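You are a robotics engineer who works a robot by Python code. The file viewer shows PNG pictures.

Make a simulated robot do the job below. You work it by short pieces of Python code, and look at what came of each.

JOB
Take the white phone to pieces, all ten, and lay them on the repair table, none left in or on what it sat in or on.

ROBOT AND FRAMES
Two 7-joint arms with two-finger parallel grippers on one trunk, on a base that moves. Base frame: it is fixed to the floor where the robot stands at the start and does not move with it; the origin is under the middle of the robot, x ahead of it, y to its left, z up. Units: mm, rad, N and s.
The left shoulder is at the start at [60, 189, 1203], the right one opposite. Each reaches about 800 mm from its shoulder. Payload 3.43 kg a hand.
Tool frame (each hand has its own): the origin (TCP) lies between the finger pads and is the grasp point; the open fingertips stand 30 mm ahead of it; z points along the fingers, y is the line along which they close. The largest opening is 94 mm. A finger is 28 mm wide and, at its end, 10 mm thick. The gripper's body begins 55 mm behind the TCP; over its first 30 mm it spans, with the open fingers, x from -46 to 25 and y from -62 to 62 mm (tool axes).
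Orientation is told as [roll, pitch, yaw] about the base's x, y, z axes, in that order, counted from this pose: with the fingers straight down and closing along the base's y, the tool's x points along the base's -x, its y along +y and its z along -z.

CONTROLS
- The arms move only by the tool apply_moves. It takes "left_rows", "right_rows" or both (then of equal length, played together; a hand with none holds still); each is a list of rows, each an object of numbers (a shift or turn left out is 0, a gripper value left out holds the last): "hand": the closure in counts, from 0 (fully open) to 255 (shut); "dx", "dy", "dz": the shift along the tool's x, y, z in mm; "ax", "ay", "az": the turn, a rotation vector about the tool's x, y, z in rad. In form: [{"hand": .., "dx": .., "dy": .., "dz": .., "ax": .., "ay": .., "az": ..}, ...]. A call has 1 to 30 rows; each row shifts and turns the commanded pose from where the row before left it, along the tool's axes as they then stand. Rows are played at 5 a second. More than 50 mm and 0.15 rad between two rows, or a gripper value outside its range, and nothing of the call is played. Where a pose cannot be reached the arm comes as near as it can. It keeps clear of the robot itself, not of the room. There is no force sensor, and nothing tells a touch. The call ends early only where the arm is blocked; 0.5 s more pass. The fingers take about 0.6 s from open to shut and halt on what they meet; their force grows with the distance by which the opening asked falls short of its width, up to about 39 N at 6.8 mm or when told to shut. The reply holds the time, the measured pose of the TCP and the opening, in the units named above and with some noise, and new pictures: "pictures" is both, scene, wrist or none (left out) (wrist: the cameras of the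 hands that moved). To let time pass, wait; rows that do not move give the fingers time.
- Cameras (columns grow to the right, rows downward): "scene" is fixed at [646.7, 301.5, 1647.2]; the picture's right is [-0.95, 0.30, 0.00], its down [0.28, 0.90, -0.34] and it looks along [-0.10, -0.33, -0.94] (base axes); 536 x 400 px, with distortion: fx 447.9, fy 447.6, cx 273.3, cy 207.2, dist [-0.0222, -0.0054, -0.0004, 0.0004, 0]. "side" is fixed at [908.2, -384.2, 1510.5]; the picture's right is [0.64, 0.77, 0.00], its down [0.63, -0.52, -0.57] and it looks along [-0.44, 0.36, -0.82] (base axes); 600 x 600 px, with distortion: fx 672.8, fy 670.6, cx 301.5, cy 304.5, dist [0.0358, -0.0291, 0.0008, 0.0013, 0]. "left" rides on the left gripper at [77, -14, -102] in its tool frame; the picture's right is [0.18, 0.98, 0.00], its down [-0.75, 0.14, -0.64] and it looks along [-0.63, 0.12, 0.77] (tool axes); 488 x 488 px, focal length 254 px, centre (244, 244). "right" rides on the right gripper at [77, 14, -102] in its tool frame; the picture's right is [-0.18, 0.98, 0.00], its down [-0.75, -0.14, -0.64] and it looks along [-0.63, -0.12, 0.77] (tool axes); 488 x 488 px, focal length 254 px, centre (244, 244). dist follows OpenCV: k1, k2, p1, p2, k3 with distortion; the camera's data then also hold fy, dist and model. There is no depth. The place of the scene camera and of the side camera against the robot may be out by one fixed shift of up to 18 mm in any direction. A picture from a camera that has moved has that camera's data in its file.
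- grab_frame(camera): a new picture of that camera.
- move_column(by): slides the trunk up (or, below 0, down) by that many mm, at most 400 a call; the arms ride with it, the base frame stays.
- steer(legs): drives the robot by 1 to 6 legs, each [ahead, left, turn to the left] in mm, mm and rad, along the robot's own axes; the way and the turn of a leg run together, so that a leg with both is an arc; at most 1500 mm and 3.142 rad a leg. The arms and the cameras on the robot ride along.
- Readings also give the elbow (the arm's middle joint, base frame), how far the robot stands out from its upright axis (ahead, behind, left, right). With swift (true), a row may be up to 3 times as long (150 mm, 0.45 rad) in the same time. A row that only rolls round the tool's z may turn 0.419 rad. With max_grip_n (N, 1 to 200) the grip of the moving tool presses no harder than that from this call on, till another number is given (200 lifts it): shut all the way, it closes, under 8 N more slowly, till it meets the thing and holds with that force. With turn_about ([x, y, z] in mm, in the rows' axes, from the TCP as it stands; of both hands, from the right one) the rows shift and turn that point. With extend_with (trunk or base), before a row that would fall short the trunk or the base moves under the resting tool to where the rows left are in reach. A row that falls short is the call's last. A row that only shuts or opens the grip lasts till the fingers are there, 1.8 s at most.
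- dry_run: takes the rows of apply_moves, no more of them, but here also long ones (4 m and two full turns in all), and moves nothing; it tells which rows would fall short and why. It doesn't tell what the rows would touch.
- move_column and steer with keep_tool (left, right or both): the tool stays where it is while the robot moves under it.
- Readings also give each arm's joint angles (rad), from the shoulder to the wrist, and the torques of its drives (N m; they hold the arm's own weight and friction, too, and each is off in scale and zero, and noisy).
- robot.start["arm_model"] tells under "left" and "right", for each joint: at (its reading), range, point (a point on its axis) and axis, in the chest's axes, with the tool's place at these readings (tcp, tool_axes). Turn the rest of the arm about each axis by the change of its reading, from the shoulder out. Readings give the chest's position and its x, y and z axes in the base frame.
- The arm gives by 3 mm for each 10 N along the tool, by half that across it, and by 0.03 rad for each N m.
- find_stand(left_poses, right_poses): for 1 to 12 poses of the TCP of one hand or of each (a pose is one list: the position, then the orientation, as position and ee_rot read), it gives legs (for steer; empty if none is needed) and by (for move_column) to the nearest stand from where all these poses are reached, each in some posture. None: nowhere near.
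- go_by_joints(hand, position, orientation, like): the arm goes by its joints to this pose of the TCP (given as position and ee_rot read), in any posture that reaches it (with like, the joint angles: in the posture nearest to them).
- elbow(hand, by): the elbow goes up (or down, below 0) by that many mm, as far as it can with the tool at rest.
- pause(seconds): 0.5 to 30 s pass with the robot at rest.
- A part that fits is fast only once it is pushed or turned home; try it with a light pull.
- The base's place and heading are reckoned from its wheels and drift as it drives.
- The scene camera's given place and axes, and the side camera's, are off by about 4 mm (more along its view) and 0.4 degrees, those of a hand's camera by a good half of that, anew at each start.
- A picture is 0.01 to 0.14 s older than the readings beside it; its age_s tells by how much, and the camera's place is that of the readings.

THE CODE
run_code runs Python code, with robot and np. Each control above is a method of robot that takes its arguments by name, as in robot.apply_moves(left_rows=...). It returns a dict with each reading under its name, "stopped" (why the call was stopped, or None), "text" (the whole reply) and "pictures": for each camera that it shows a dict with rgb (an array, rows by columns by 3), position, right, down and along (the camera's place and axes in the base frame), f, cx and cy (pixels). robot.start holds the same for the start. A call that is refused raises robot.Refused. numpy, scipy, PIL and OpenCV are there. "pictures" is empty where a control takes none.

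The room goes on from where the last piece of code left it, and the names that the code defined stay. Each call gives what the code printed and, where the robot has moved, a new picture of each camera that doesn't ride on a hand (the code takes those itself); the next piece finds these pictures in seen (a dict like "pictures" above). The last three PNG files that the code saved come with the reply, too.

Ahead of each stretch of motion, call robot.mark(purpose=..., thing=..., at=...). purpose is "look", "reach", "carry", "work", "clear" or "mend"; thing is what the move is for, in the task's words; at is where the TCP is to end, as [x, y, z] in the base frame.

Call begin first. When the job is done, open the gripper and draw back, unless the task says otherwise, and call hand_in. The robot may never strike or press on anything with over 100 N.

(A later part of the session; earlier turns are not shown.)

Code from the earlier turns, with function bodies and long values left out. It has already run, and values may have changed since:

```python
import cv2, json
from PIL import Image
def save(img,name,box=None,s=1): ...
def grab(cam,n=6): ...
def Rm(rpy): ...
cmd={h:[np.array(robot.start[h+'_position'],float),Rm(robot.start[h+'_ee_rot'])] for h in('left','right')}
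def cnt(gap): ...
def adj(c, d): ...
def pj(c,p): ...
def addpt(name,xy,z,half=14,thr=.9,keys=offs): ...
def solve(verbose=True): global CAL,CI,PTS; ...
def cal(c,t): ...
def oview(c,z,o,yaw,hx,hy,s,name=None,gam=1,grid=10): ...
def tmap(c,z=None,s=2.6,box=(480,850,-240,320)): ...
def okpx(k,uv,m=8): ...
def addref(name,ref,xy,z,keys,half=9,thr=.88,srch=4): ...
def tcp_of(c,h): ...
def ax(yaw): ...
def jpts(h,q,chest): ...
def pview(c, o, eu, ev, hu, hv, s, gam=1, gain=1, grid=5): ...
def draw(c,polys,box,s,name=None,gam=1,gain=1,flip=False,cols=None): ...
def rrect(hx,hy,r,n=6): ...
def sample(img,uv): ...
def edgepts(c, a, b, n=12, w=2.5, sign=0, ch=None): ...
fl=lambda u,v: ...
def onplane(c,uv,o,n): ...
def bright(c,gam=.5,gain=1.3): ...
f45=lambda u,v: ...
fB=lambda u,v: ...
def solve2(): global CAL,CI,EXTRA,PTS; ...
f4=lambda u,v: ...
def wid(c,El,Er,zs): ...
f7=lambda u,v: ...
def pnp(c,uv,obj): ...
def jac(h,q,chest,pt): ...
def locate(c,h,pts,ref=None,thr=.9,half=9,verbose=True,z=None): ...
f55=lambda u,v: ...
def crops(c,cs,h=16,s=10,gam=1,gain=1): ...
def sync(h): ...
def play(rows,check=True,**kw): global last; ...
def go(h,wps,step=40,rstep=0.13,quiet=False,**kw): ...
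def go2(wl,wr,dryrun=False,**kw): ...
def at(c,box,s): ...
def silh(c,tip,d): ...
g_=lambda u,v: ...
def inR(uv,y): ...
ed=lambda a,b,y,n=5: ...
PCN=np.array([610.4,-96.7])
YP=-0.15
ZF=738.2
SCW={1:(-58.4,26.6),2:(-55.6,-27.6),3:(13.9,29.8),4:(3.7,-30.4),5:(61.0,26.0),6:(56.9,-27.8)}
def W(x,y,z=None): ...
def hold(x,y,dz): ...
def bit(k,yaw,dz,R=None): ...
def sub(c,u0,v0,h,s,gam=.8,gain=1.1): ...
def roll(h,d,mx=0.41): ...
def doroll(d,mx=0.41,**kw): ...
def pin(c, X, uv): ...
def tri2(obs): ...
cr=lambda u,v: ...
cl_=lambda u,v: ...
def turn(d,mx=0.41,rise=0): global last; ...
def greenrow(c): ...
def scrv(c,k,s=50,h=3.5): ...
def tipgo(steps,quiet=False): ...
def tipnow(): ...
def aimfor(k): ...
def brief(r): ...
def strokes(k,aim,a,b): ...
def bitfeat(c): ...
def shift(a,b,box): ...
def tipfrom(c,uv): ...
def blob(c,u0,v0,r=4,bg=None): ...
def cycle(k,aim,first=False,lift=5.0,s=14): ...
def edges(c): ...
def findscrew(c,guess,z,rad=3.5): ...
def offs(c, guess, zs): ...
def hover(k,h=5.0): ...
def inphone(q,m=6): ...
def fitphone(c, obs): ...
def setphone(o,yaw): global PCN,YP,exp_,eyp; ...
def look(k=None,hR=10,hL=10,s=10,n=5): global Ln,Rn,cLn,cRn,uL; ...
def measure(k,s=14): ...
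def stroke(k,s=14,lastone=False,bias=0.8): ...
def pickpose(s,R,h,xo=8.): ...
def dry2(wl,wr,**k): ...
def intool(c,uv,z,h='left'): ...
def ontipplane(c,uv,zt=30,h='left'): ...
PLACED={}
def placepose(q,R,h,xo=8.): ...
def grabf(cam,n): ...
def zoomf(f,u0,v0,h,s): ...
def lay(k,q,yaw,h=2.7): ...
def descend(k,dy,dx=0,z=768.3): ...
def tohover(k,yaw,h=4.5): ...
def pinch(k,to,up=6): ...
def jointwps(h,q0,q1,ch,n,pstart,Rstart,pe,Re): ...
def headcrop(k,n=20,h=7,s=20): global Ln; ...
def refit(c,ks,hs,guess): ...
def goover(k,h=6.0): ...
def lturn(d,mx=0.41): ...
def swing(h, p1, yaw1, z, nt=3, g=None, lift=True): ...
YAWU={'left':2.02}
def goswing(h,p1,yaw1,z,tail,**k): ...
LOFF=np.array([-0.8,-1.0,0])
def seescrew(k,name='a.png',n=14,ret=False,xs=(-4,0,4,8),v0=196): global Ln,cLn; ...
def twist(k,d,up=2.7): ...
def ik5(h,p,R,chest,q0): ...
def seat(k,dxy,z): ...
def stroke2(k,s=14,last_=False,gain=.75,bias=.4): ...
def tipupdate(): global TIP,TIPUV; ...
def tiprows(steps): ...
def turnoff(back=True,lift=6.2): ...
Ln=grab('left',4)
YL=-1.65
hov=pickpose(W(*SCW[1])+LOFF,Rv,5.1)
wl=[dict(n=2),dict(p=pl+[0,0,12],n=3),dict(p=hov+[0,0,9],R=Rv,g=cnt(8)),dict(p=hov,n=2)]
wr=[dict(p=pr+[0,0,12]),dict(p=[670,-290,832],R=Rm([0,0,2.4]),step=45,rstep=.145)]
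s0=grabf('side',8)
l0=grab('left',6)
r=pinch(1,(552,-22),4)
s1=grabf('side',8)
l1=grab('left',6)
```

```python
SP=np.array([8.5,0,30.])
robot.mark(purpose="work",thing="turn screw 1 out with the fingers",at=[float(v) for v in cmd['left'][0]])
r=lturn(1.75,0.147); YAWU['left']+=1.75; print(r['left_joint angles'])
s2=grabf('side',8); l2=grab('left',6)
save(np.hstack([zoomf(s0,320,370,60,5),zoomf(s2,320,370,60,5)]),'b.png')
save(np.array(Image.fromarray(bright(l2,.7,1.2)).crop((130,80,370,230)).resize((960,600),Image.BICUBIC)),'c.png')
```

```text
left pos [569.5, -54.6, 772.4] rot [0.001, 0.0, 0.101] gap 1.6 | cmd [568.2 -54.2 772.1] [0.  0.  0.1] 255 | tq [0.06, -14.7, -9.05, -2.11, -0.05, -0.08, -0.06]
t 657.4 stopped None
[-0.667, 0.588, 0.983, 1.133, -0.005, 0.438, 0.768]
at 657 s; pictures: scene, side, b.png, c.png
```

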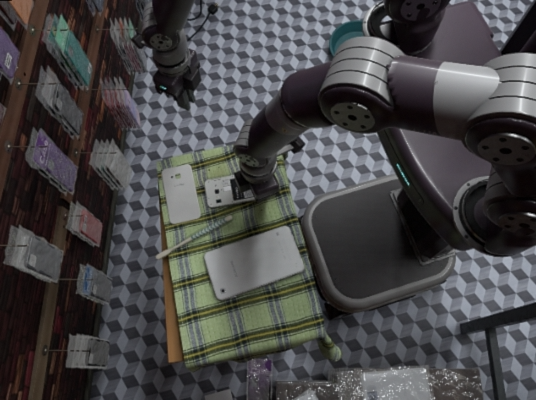

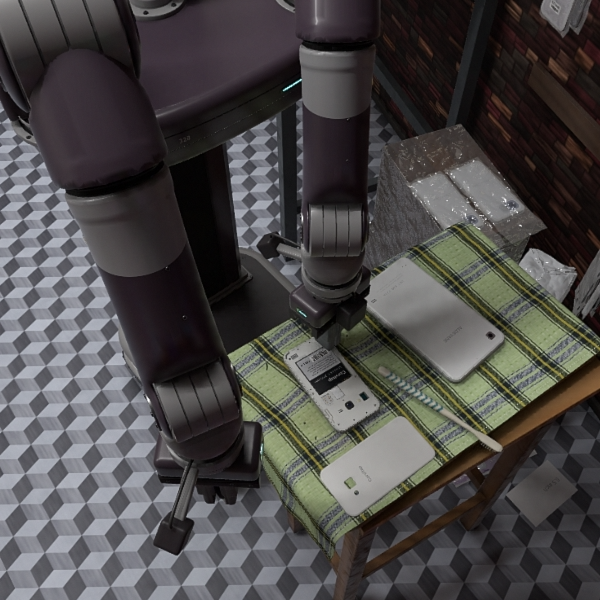

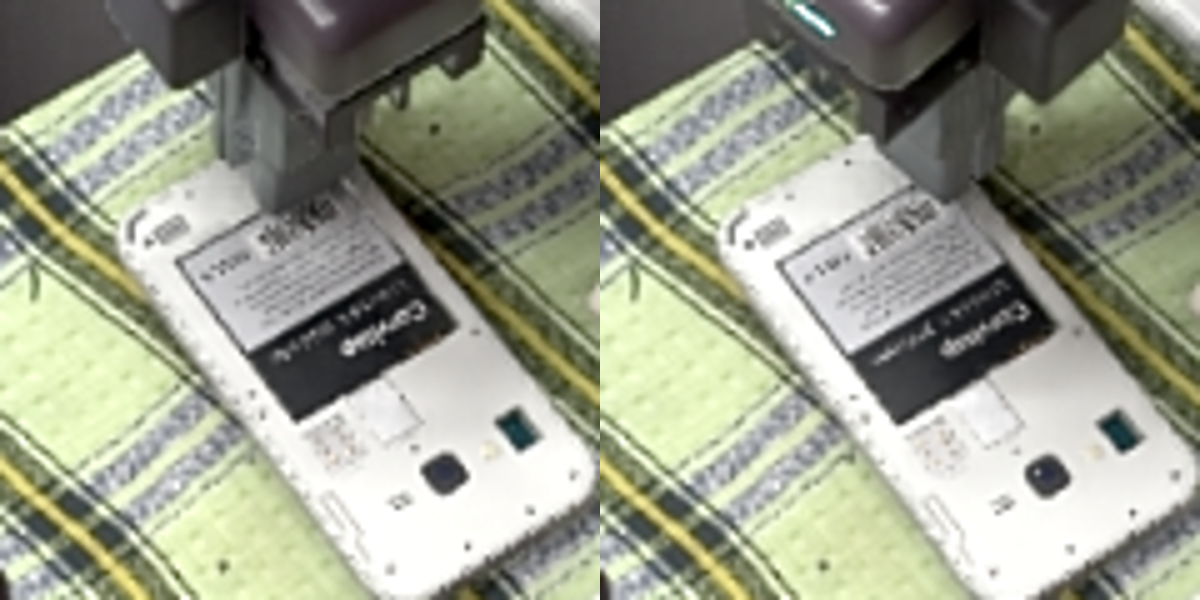

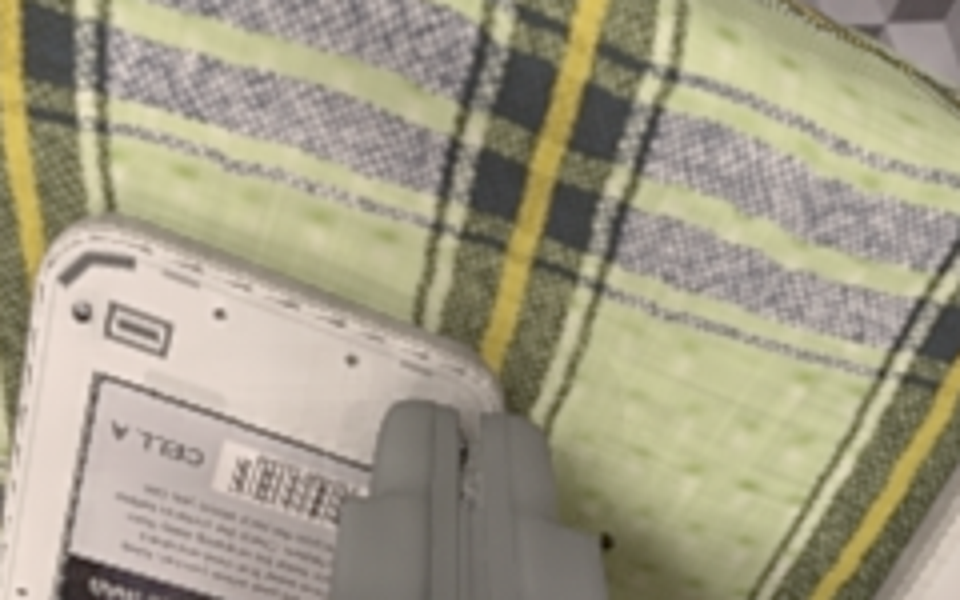

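```python
def g32(f):
    a=f['rgb'] if isinstance(f,dict) else f
    return np.asarray(a,np.float32).mean(2)
def shift(a,b,u,v,h=7):
    A=cv2.GaussianBlur(g32(a),(0,0),.8);B=cv2.GaussianBlur(g32(b),(0,0),.8)
    from scipy.optimize import least_squares
    from scipy.ndimage import map_coordinates
    V,U=np.mgrid[v-h:v+h+1,u-h:u+h+1].astype(float); a_=A[v-h:v+h+1,u-h:u+h+1]
    f=lambda x:(x[2]*map_coordinates(B,[V+x[1],U+x[0]],order=3,mode='nearest')+x[3]-a_).ravel()
    return least_squares(f,[0,0,1,0],diff_step=1e-3,x_scale=[1,1,.1,10],jac=lambda x:np.stack([(f(x+np.eye(4)[i]*.02)-f(x-np.eye(4)[i]*.02))/.04 for i in range(4)],1)).x[:2]
for nm,(u,v) in dict(S2end=(291,356),barcode=(316,358),batt_py=(349,376),batt_my=(319,391),cam=(349,405),conn=(363,396),cloth=(280,395)).items():
    print(nm,shift(s0,s1,u,v,5).round(2),shift(s0,s2,u,v,5).round(2))
cS=seen['side']; print('1mm up',(pj(cS,W(0,0,ZF+1))-pj(cS,W(0,0,ZF))).round(2),'x',(pj(cS,W(1,0,ZF))-pj(cS,W(0,0,ZF))).round(2),'y',(pj(cS,W(0,1,ZF))-pj(cS,W(0,0,ZF))).round(2))
```

```text
S2end [0.14 0.54] [0.19 0.49]
barcode [0.32 0.06] [0.75 0.46]
batt_py [0.27 0.26] [0.14 0.26]
batt_my [0.41 0.56] [0.4 0.6]
cam [0.53 0.51] [0.56 0.48]
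conn [0.43 0.37] [0.53 0.43]
cloth [0.02 0.03] [0.03 0.02]
1mm up [[ 0.03 -0.37]] x [[0.44 0.57]] y [[ 0.63 -0.38]]
at 657 s; pictures: none, as the robot has not moved
```

```python
r=lturn(1.9,0.147); YAWU['left']+=1.9; print(r['left_joint angles'])
s3=grabf('side',10); l3=grab('left',6)
for nm,(u,v) in dict(S2end=(291,356),barcode=(316,358),batt_py=(349,376),batt_my=(319,391),cam=(349,405),conn=(363,396),cloth=(280,395)).items():
    print(nm,shift(s0,s2,u,v,5).round(2),shift(s0,s3,u,v,5).round(2))
save(np.hstack([zoomf(s0,320,370,60,5),zoomf(s3,320,370,60,5)]),'b.png')
save(np.array(Image.fromarray(bright(l3,.7,1.2)).crop((130,80,370,230)).resize((960,600),Image.BICUBIC)),'c.png')
```

```text
left pos [557.0, -47.7, 771.1] rot [-0.004, 0.001, 1.998] gap 1.6 | cmd [556.2 -47.3 772.1] [0. 0. 2.] 255 | tq [-0.11, -14.27, -9.24, -2.05, -0.18, -0.06, -0.01]
t 660.6 stopped None
[-0.672, 0.559, 0.995, 1.199, -0.005, 0.384, 2.672]
S2end [0.19 0.49] [0.21 0.46]
barcode [0.75 0.46] [0.41 0.25]
batt_py [0.14 0.26] [0.2  0.21]
batt_my [0.4 0.6] [0.41 0.61]
cam [0.56 0.48] [0.47 0.56]
conn [0.53 0.43] [0.43 0.34]
cloth [0.03 0.02] [0.02 0.03]
at 661 s; pictures: scene, side, b.png, c.png
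```

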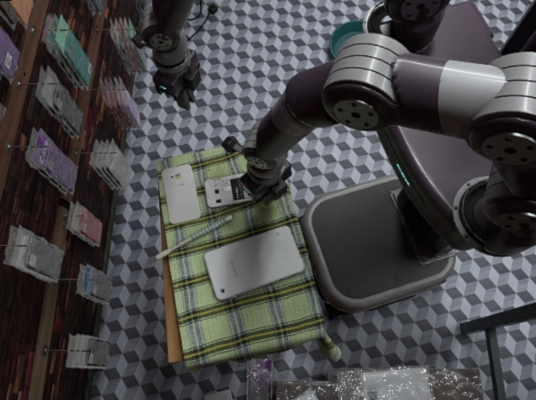

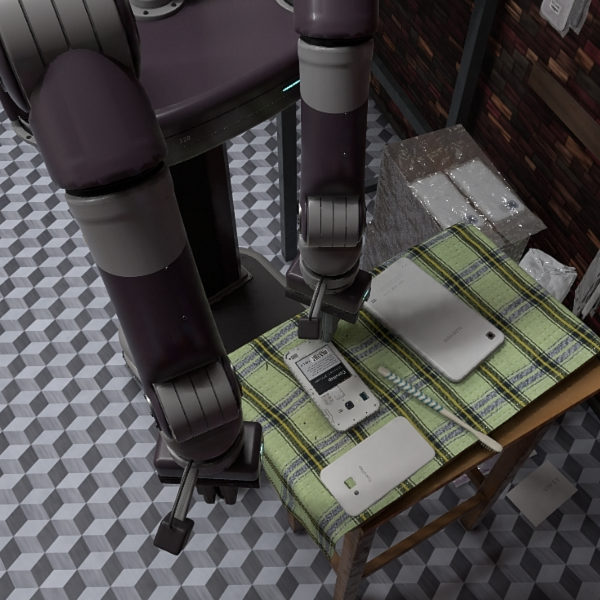

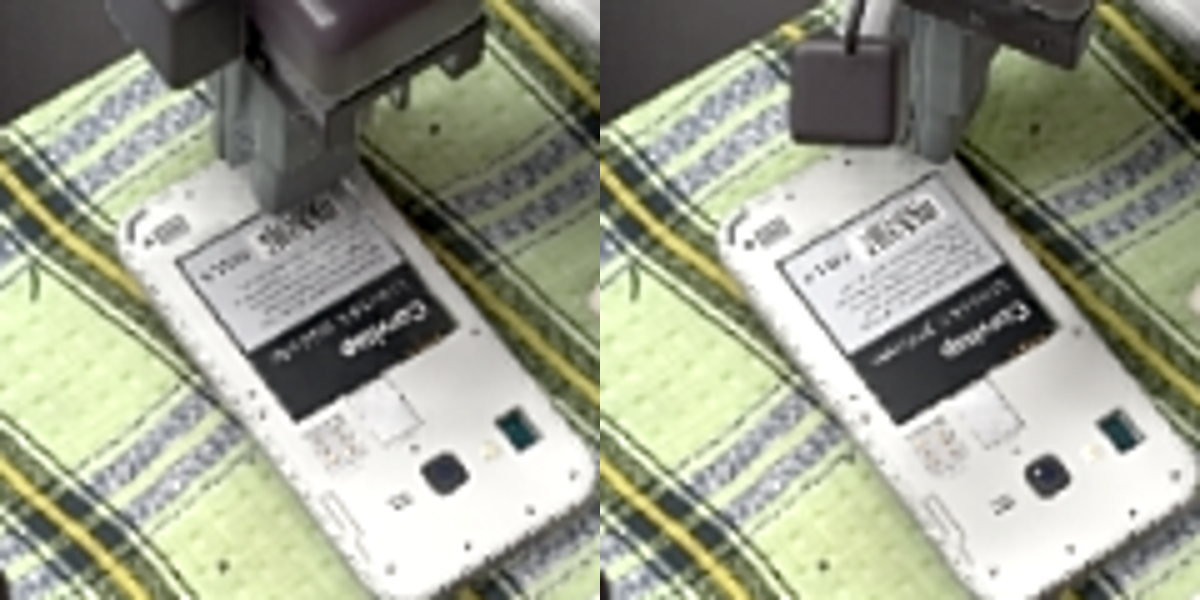

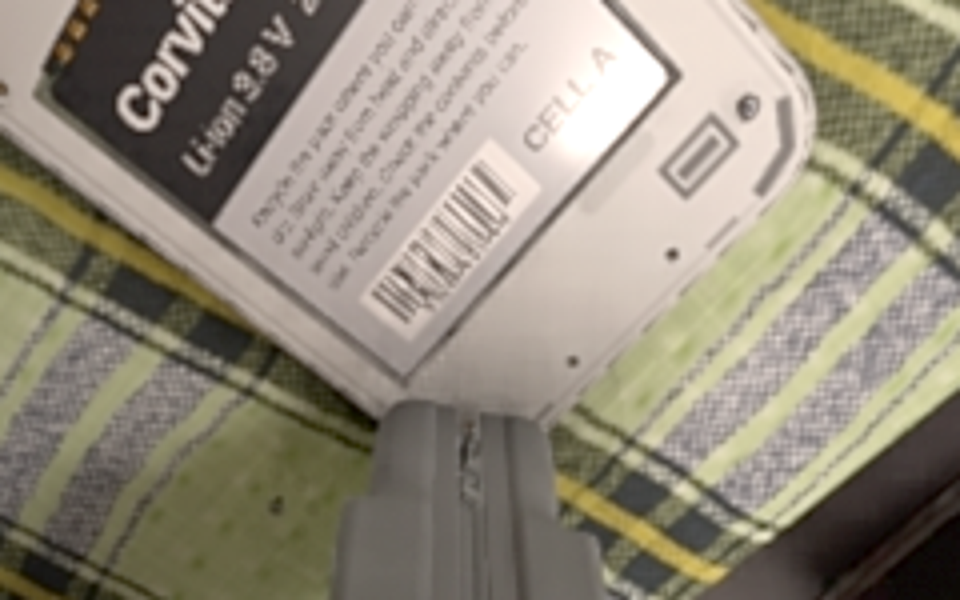

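```python
robot.mark(purpose="carry",thing="screw 1",at=[548.,-16.,764.])
p,R=cmd['left']; r=go('left',[dict(p=p+[0,0,3.5],n=3)])
s4=grabf('side',10); l4=grab('left',6)
for nm,(u,v) in dict(S2end=(291,356),barcode=(316,358),batt_py=(349,376),batt_my=(319,391),cam=(349,405),conn=(363,396),cloth=(280,395)).items():
    print(nm,shift(s3,s4,u,v,5).round(2))
save(np.vstack([np.array(Image.fromarray(bright(c,.7,1.2)).crop((130,100,370,220)).resize((960,480),Image.BICUBIC)) for c in (l3,l4)]),'c.png')
```

```text
left pos [556.8, -47.4, 773.7] rot [-0.004, 0.001, 1.997] gap 1.6 | cmd [556.2 -47.3 775.6] [0. 0. 2.] 255 | tq [0.14, -14.1, -9.11, -2.01, -0.08, -0.04, -0.03]
t 661.4 stopped None
S2end [ 0.01 -0.01]
barcode [-0.  0.]
batt_py [0.01 0.  ]
batt_my [-0.  0.]
cam [0.01 0.  ]
conn [-0.03 -0.02]
cloth [-0.   -0.01]
at 661 s; pictures: scene, side, c.png
```

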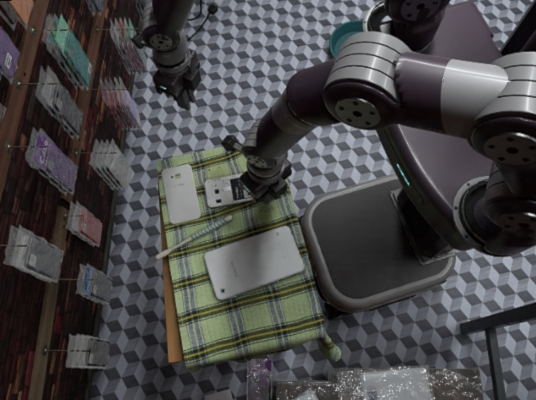

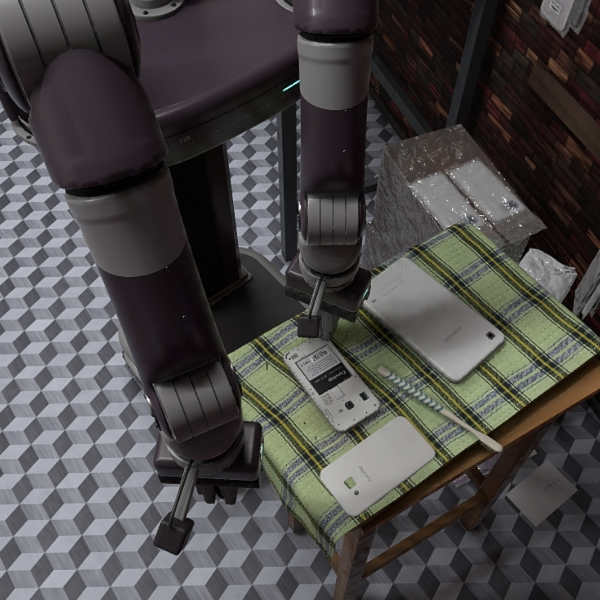

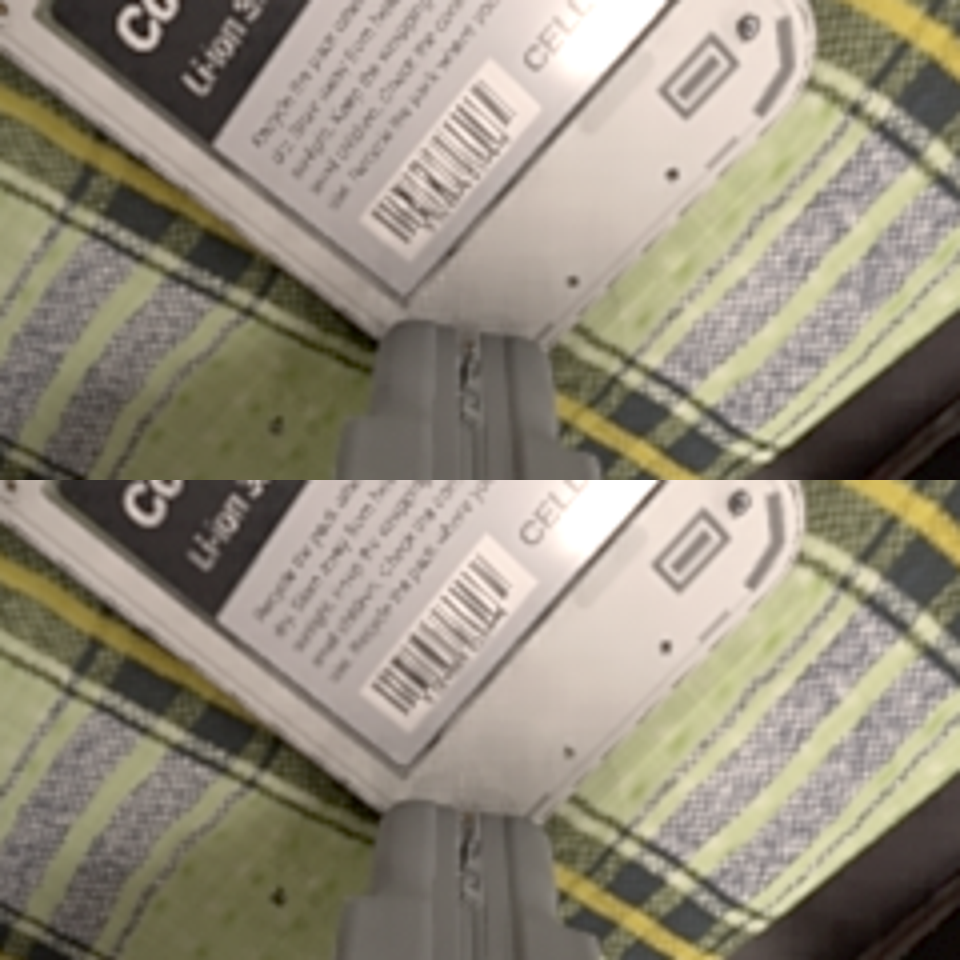

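```python
yl=0.2; Rl_=Rm([0,0,yl]); pp=placepose(np.array([556.,-3.]),Rl_,2.6,8.5); print(pp,YAWU)
robot.mark(purpose="carry",thing="screw 1",at=[float(v) for v in pp])
r=goswing('left',pp,yl,778.,[dict(p=pp+[0,0,3]),dict(p=pp,n=1)],nt=3,lift=False)
a=seescrew(1,ret=True,n=8); save(a,'a.png'); save(bright(Ln,.7,1.2),'b.png')
```

```text
[564.33056591  -1.31131069 763.9       ] {'left': 2.0, 'right': 2.4}
left pos [564.4, -2.5, 764.2] rot [-0.001, -0.002, 0.202] gap 1.6 | cmd [564.3  -1.3 763.9] [0.  0.  0.2] 255 | tq [0.06, -13.88, -8.64, -1.89, -0.11, -0.13, 0.03]
t 663.4 stopped None
tcp [564.7  -1.3 763. ]
at 663 s; pictures: scene, side, a.png, b.png
```

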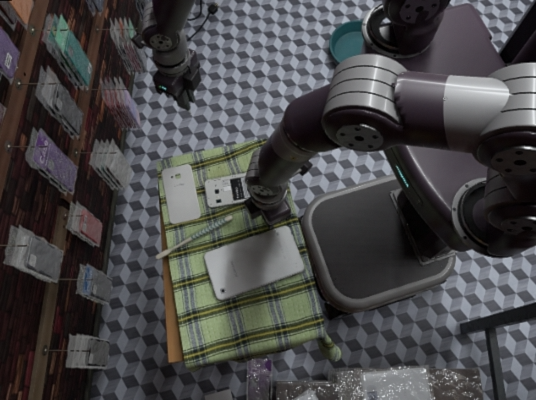

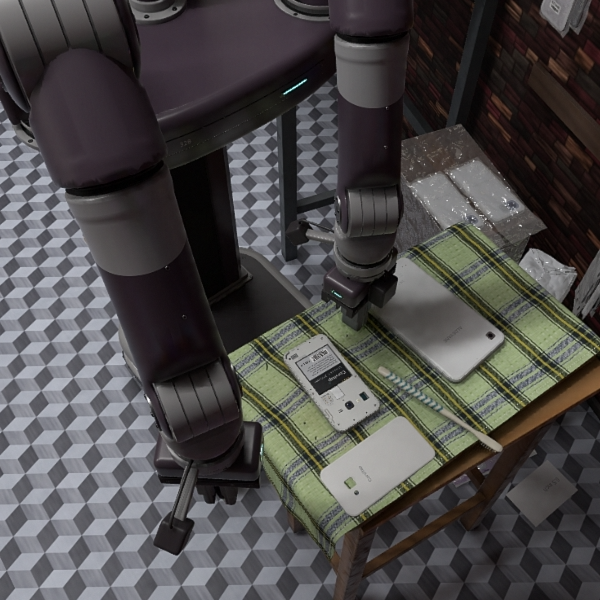

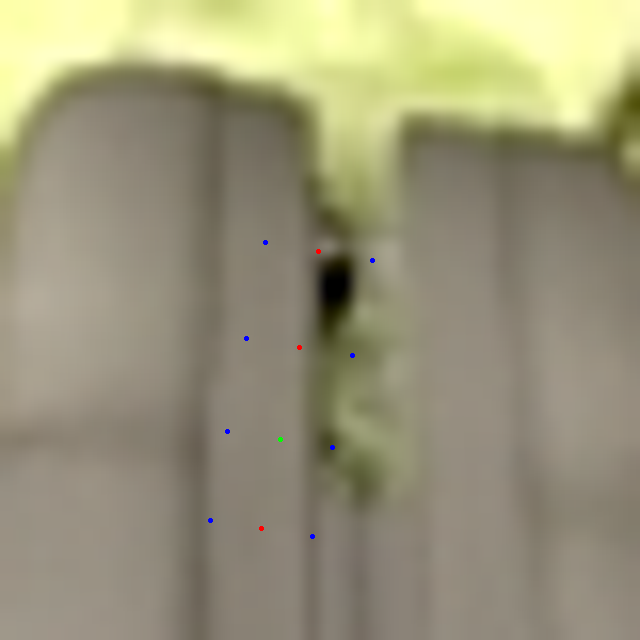

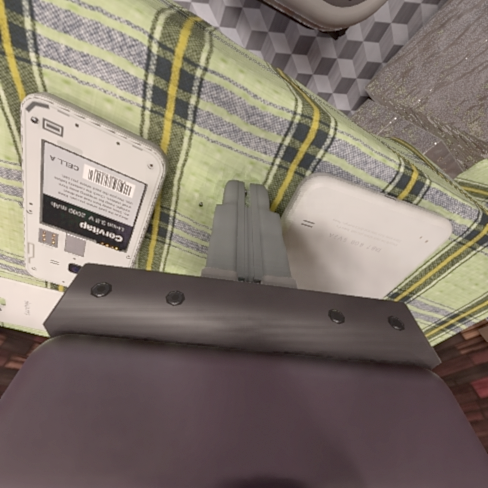

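```python
robot.mark(purpose="clear",thing="screw 1",at=[float(pp[0]),float(pp[1]),778.])
r=go('left',[dict(g=cnt(8),n=3)],quiet=True); PLACED[1]=np.array([556.,-3.])
save(zoomf(grabf('left',8),245,184,30,8),'b.png')
setphone(PCN+[0.9,-0.1],YP)
YL=-1.65; Rv=Rm([0,0,YL]); hov=pickpose(W(*SCW[2])+LOFF+[0.5,0.8,0],Rv,5.1); print(hov)
robot.mark(purpose="reach",thing="screw 2",at=[float(v) for v in hov-[0,0,5]])
r=goswing('left',hov,YL,778.,[dict(p=hov,n=2)],nt=4); seescrew(2)
```

```text
[ 557.00235739 -116.95259367  773.3       ]
left pos [558.4, -117.3, 773.2] rot [0.002, -0.004, -1.655] gap 7.1 | cmd [ 557.  -117.   773.3] [ 0.    0.   -1.65] 233 | tq [0.22, -14.67, -9.63, -2.75, 0.0, -0.05, -0.04]
t 666.8 stopped None
tcp [ 556.4 -116.4  771.5]
at 667 s; pictures: scene, side, b.png, a.png
```

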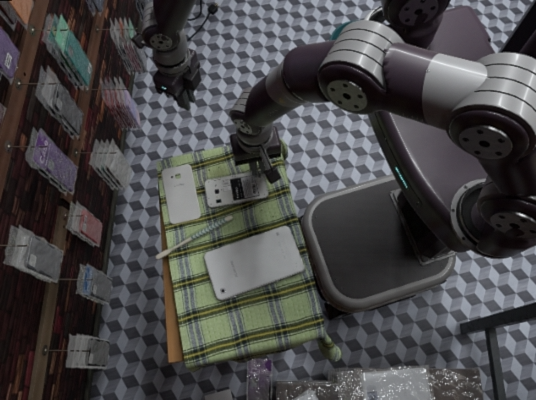

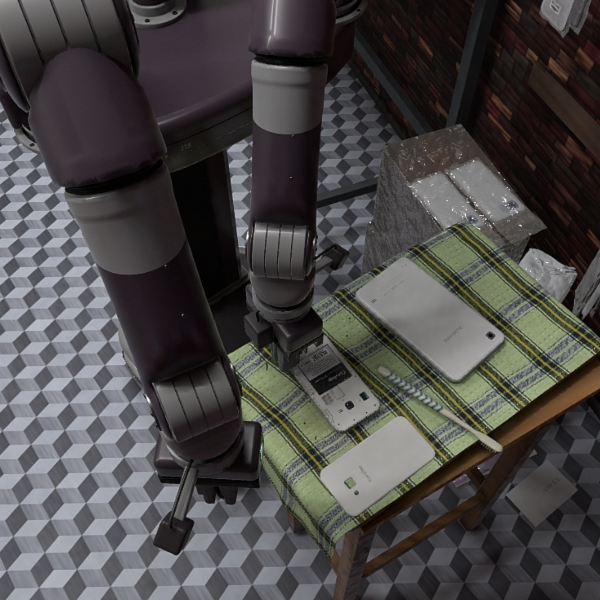

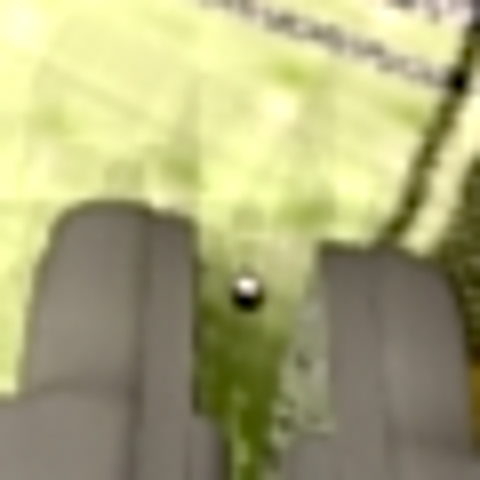

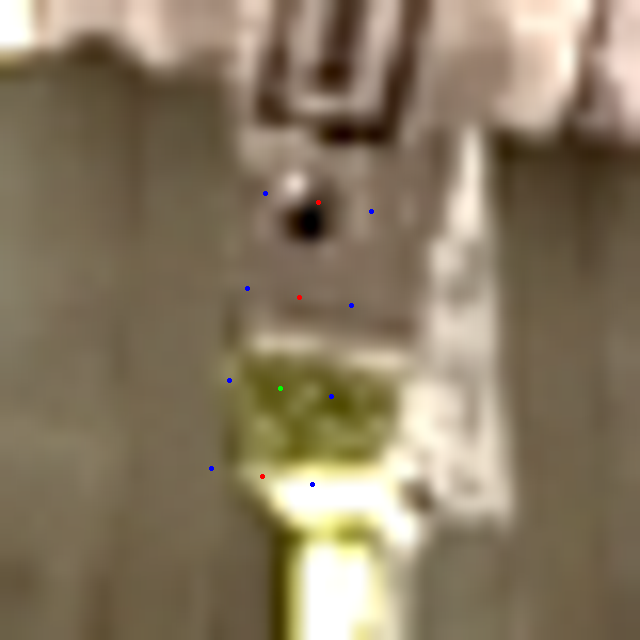

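```python
descend(2,-0.2,0,768.1)
```

```text
left pos [557.7, -116.4, 768.7] rot [0.002, -0.003, -1.653] gap 7.1 | cmd [ 556.8 -116.9  768.1] [ 0.    0.   -1.65] 233 | tq [-0.36, -14.63, -8.79, -2.13, -0.06, -0.14, -0.02]
t 667.7 stopped None
tcp [ 556.4 -117.3  767.5]
at 668 s; pictures: scene, side, a.png
```

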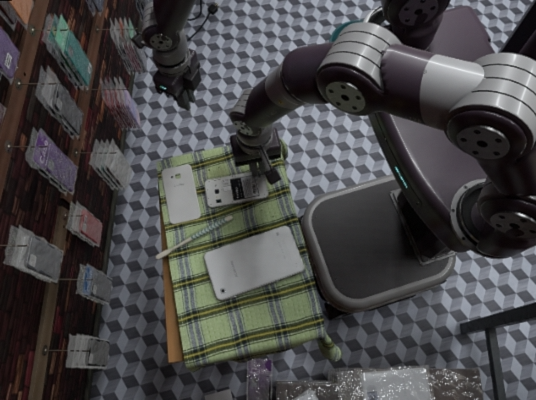

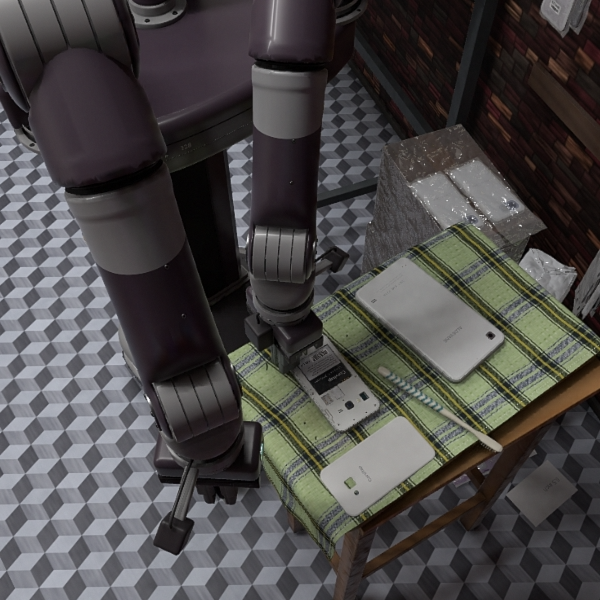

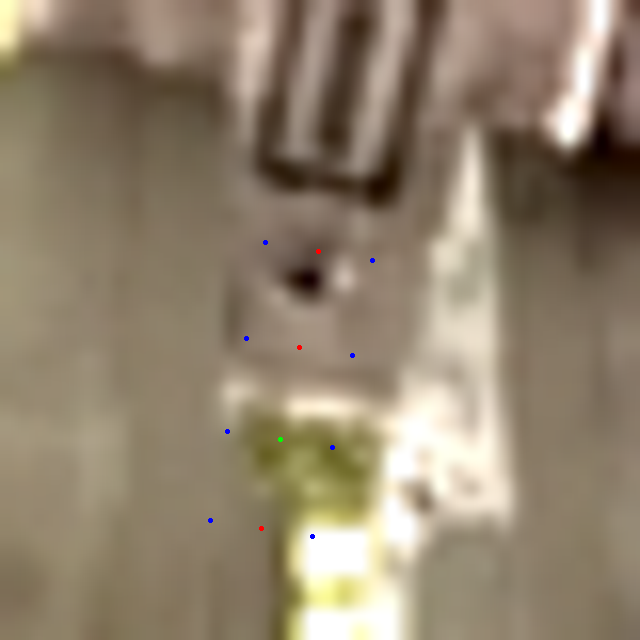

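```python
robot.mark(purpose="carry",thing="screw 2",at=[580.,-160.,764.])
p,R=cmd['left']; r=go('left',[dict(p=p-[0,0,.5]),dict(g=255,n=3)],max_grip_n=12)
s0=grabf('side',10); l0=grab('left',6); a=seescrew(2,ret=True,n=6)
assert r['left_finger_gap']>0.8
p,R=cmd['left']; r=go('left',[dict(p=p+[0,0,4],n=3)])
s1=grabf('side',10); l1=grab('left',6); b=seescrew(2,ret=True,n=6); save(np.hstack([a,b]),'a.png')
FE=dict(barcode=(317,356),text=(313,372),batt_py=(349,376),batt_my=(319,391),cam=(349,405),conn=(363,396),cloth=(280,395))
for nm,(u,v) in FE.items(): print(nm,shift(s0,s1,u,v,5).round(2))
save(np.vstack([np.array(Image.fromarray(bright(c,.7,1.2)).crop((130,100,370,220)).resize((960,480),Image.BICUBIC)) for c in (l0,l1)]),'c.png')
```

```text
left pos [558.2, -116.3, 768.8] rot [0.004, -0.003, -1.653] gap 1.8 | cmd [ 556.8 -116.9  767.6] [ 0.    0.   -1.65] 255 | tq [-0.13, -12.9, -7.78, -2.03, 0.07, -0.15, -0.05]
t 669.2 stopped None
tcp [ 555.9 -118.2  767.6]
left pos [556.7, -117.2, 771.8] rot [0.002, -0.002, -1.653] gap 0.0 | cmd [ 556.8 -116.9  771.6] [ 0.    0.   -1.65] 255 | tq [0.26, -15.41, -9.76, -2.55, -0.05, -0.06, -0.04]
t 670.5 stopped None
tcp [ 556.6 -117.2  771.1]
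barcode [ 0.14 -0.31]
text [ 0.64 -0.95]
batt_py [ 0.02 -0.06]
batt_my [-0.14 -0.41]
cam [-0.45  0.02]
conn [-0.36  0.23]
cloth [-0.01 -0.02]
at 671 s; pictures: scene, side, a.png, c.png
```

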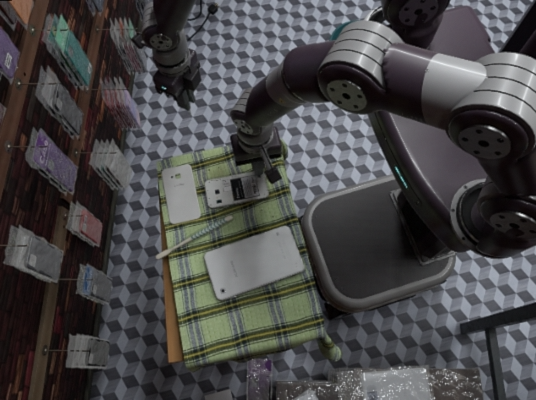

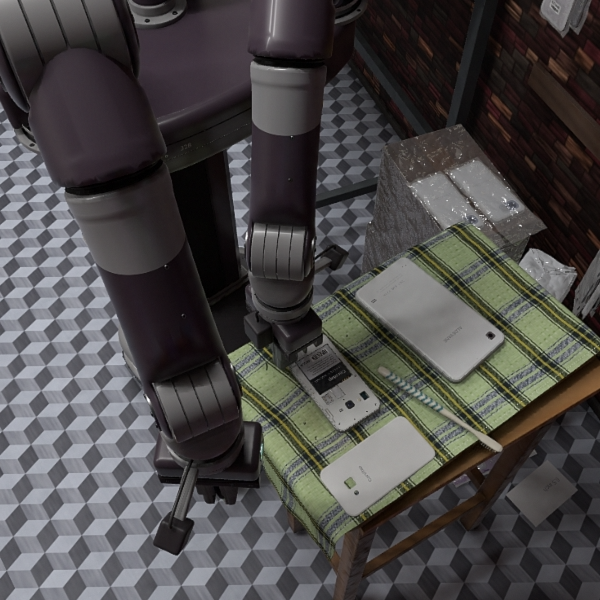

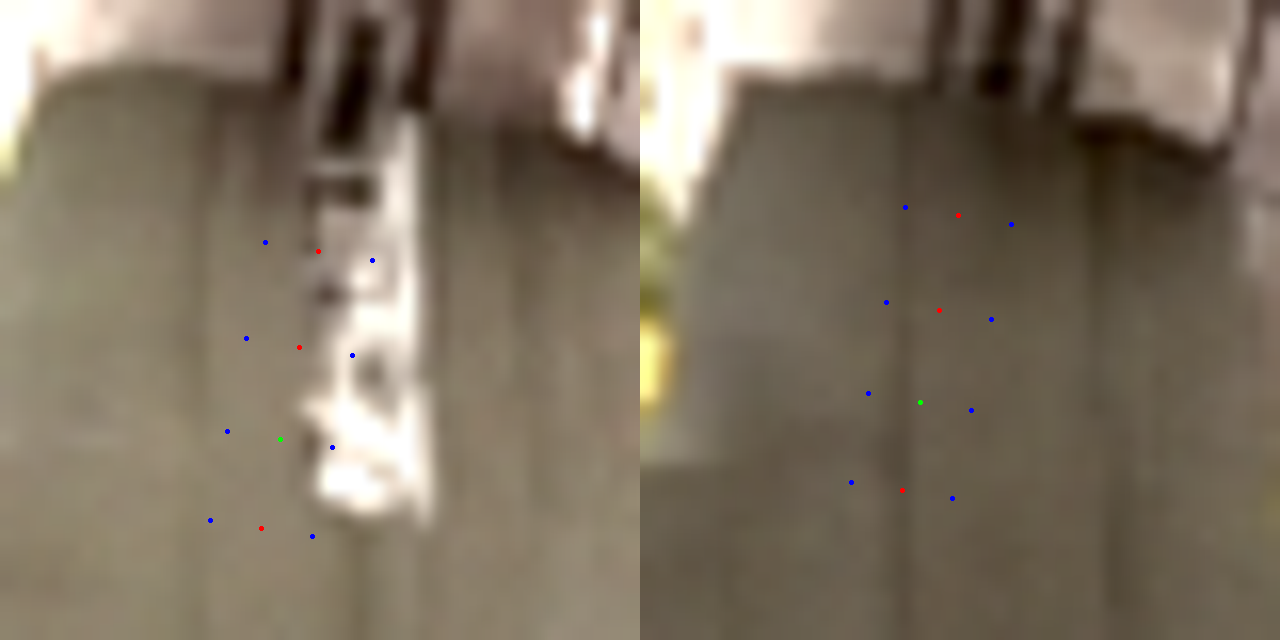

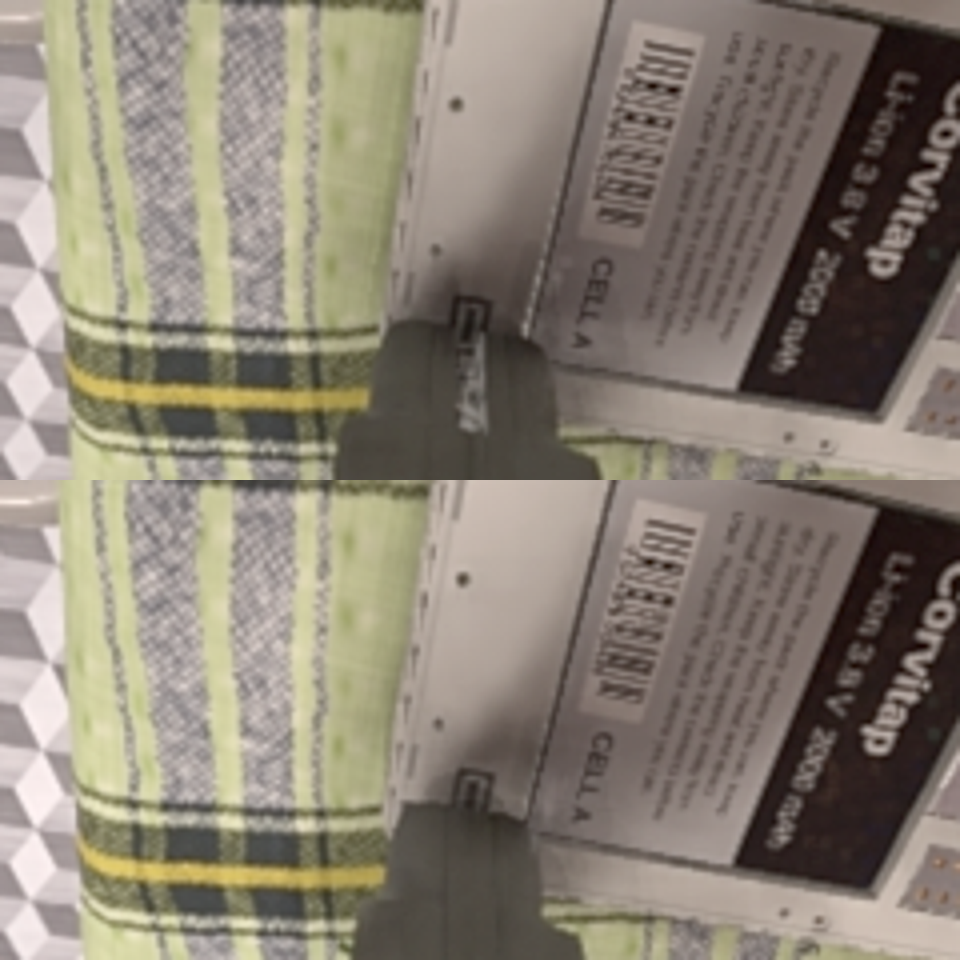

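```python
robot.mark(purpose="mend",thing="screw 2",at=[float(v) for v in cmd['left'][0]])
r=go('left',[dict(g=cnt(8),n=2)]); seescrew(2); save(np.array(Image.fromarray(bright(Ln,.7,1.2)).crop((130,100,370,240)).resize((960,560),Image.BICUBIC)),'c.png')
```

```text
left pos [556.9, -117.4, 772.2] rot [0.003, 0.0, -1.652] gap 7.9 | cmd [ 556.8 -116.9  771.6] [ 0.    0.   -1.65] 233 | tq [0.01, -15.06, -9.63, -2.49, -0.08, -0.07, -0.01]
t 671.5 stopped None
tcp [ 556.7 -117.4  771.5]
at 672 s; pictures: scene, side, a.png, c.png
```

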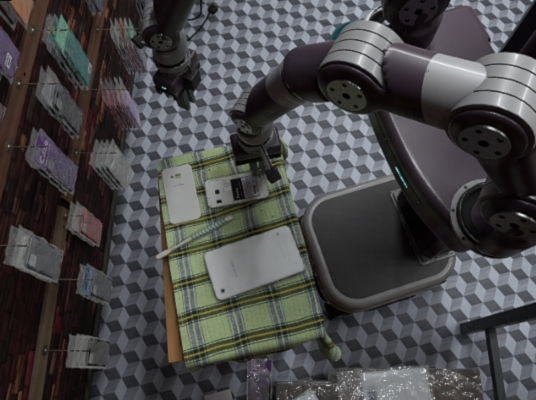

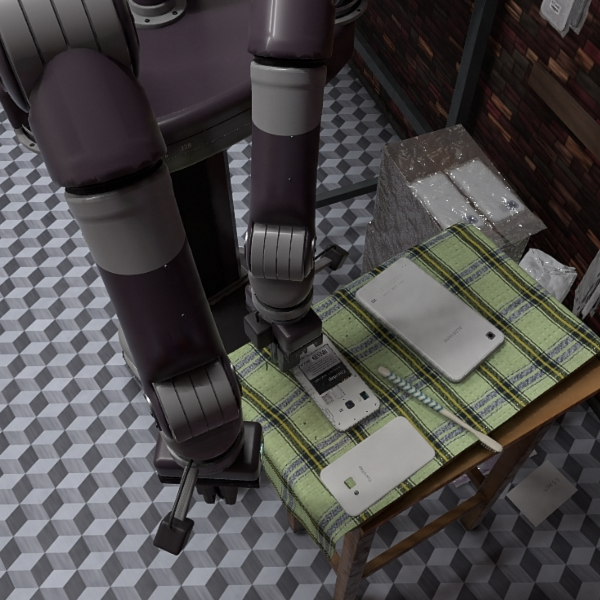

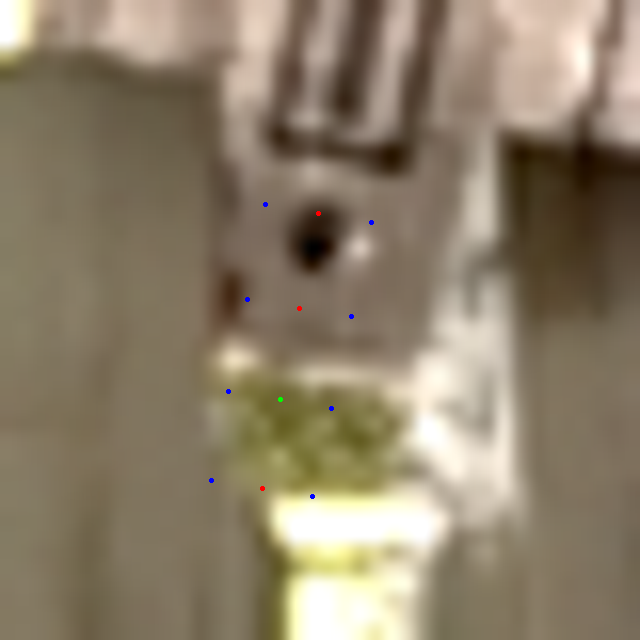

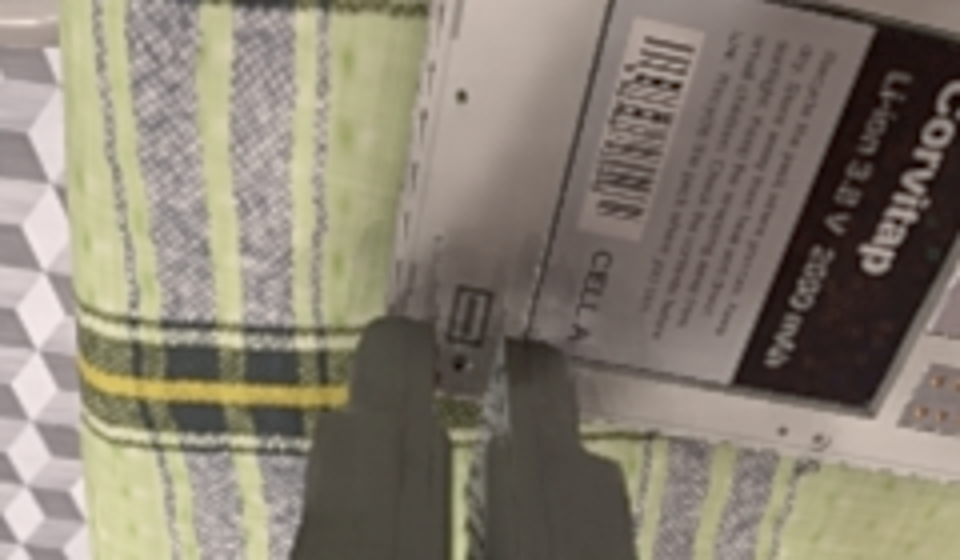

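```python
p,R=cmd['left']; q=p+0.2*R[:,1]
robot.mark(purpose="work",thing="turn screw 2 out with the fingers",at=[float(q[0]),float(q[1]),769.5])
r=go('left',[dict(p=np.r_[q[:2],767.5],n=3)]); a=seescrew(2,ret=True,n=8)
r=go('left',[dict(g=255,n=3)],max_grip_n=12); assert r['left_finger_gap']>0.8
s0=grabf('side',10)
r=go('left',[dict(p=np.r_[q[:2],769.4],n=2)]); b=seescrew(2,ret=True,n=8); save(np.hstack([a,b]),'a.png'); assert r['left_finger_gap']>0.8
s1=grabf('side',10)
for nm,(u,v) in FE.items(): print(nm,shift(s0,s1,u,v,5).round(2))
```

```text
left pos [556.7, -117.2, 769.5] rot [0.001, 0.0, -1.652] gap 7.9 | cmd [ 557.  -117.   767.5] [ 0.    0.   -1.65] 233 | tq [-0.18, -12.99, -8.62, -2.38, -0.08, -0.13, 0.02]
t 672.4 stopped None
tcp [ 557.  -117.1  767.8]
left pos [556.2, -116.7, 768.8] rot [0.006, 0.0, -1.65] gap 1.6 | cmd [ 557.  -117.   767.5] [ 0.    0.   -1.65] 255 | tq [-0.31, -12.66, -7.97, -1.7, 0.01, 0.05, -0.01]
t 673.5 stopped None
left pos [556.2, -117.0, 769.0] rot [0.004, 0.002, -1.65] gap 1.6 | cmd [ 557.  -117.   769.4] [ 0.    0.   -1.65] 255 | tq [-0.2, -15.38, -9.35, -2.37, 0.12, -0.01, -0.1]
t 674.0 stopped None
tcp [ 557.3 -117.   768.2]
barcode [ 0.01 -0.21]
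text [-0.   -0.01]
batt_py [-0.2  0.2]
batt_my [-0.11  0.04]
cam [-0.1   0.11]
conn [-0.12  0.13]
cloth [-0.06  0.03]
at 674 s; pictures: scene, side, a.png
```

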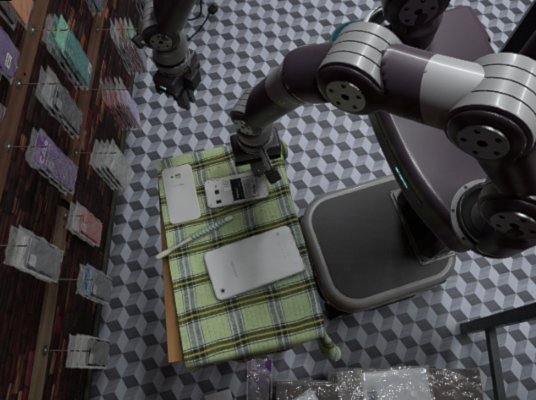

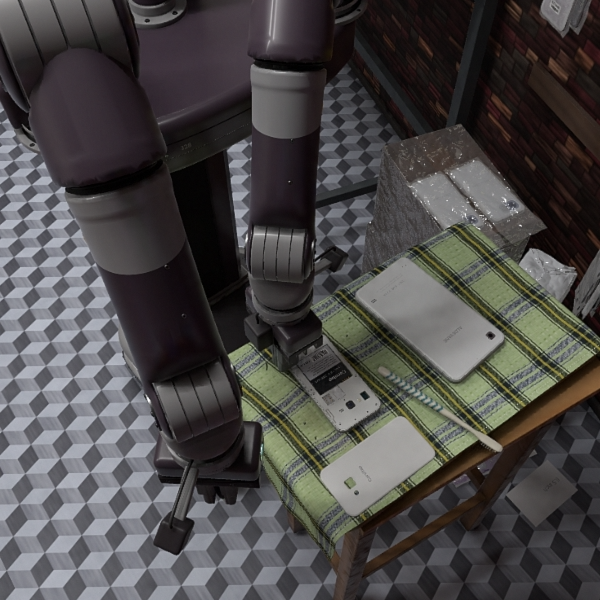

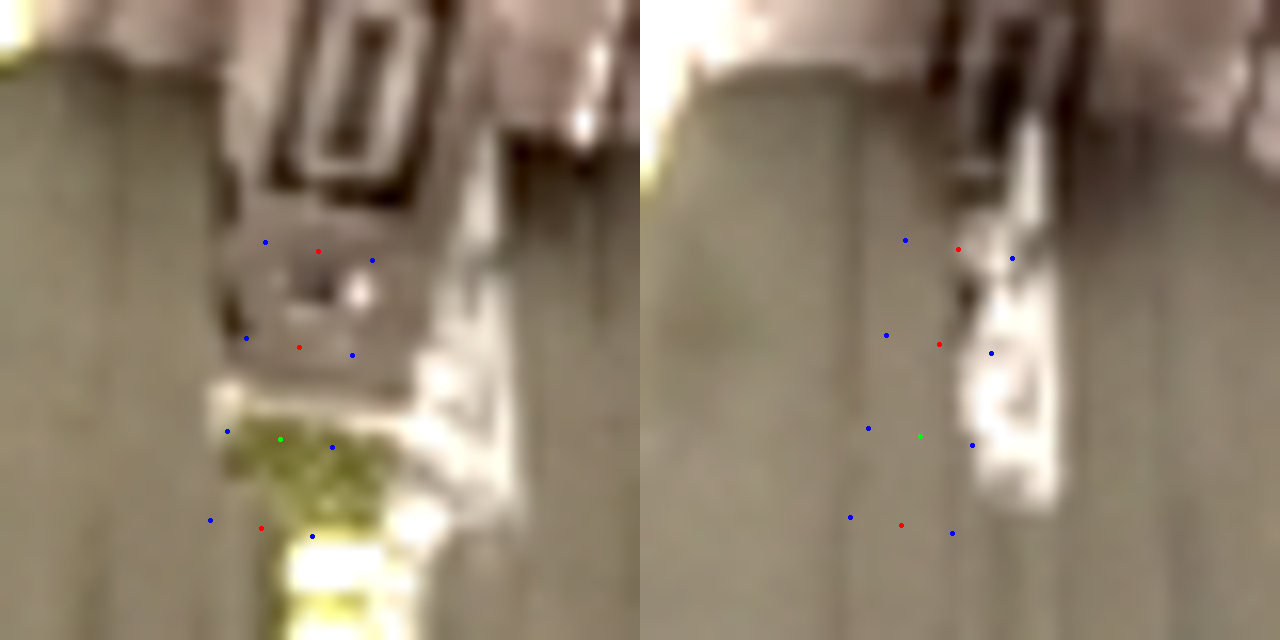

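```python
SP=np.array([7.0,0,30.])
r=lturn(1.8,0.147); YAWU['left']+=1.8; print(r['left_joint angles'])
s2=grabf('side',10); l2=grab('left',6)
for nm,(u,v) in FE.items(): print(nm,shift(s0,s2,u,v,5).round(2))
save(np.array(Image.fromarray(bright(l2,.7,1.2)).crop((130,100,370,250)).resize((960,600),Image.BICUBIC)),'c.png')
```

```text
left pos [565.7, -108.7, 769.2] rot [0.003, -0.004, 0.147] gap 1.6 | cmd [ 564.5 -108.9  769.4] [0.   0.   0.15] 255 | tq [0.34, -15.15, -9.71, -2.7, -0.12, -0.05, -0.03]
t 677.1 stopped None
[-0.773, 0.693, 0.841, 1.091, -0.005, 0.515, 0.923]
barcode [ 3.32 -1.97]
text [ 0.53 -0.48]
batt_py [ 0.85 -1.79]
batt_my [ 1.58 -1.36]
cam [ 1.97 -2.03]
conn [ 1.7  -2.29]
cloth [ 0.12 -0.07]
at 677 s; pictures: scene, side, c.png
```

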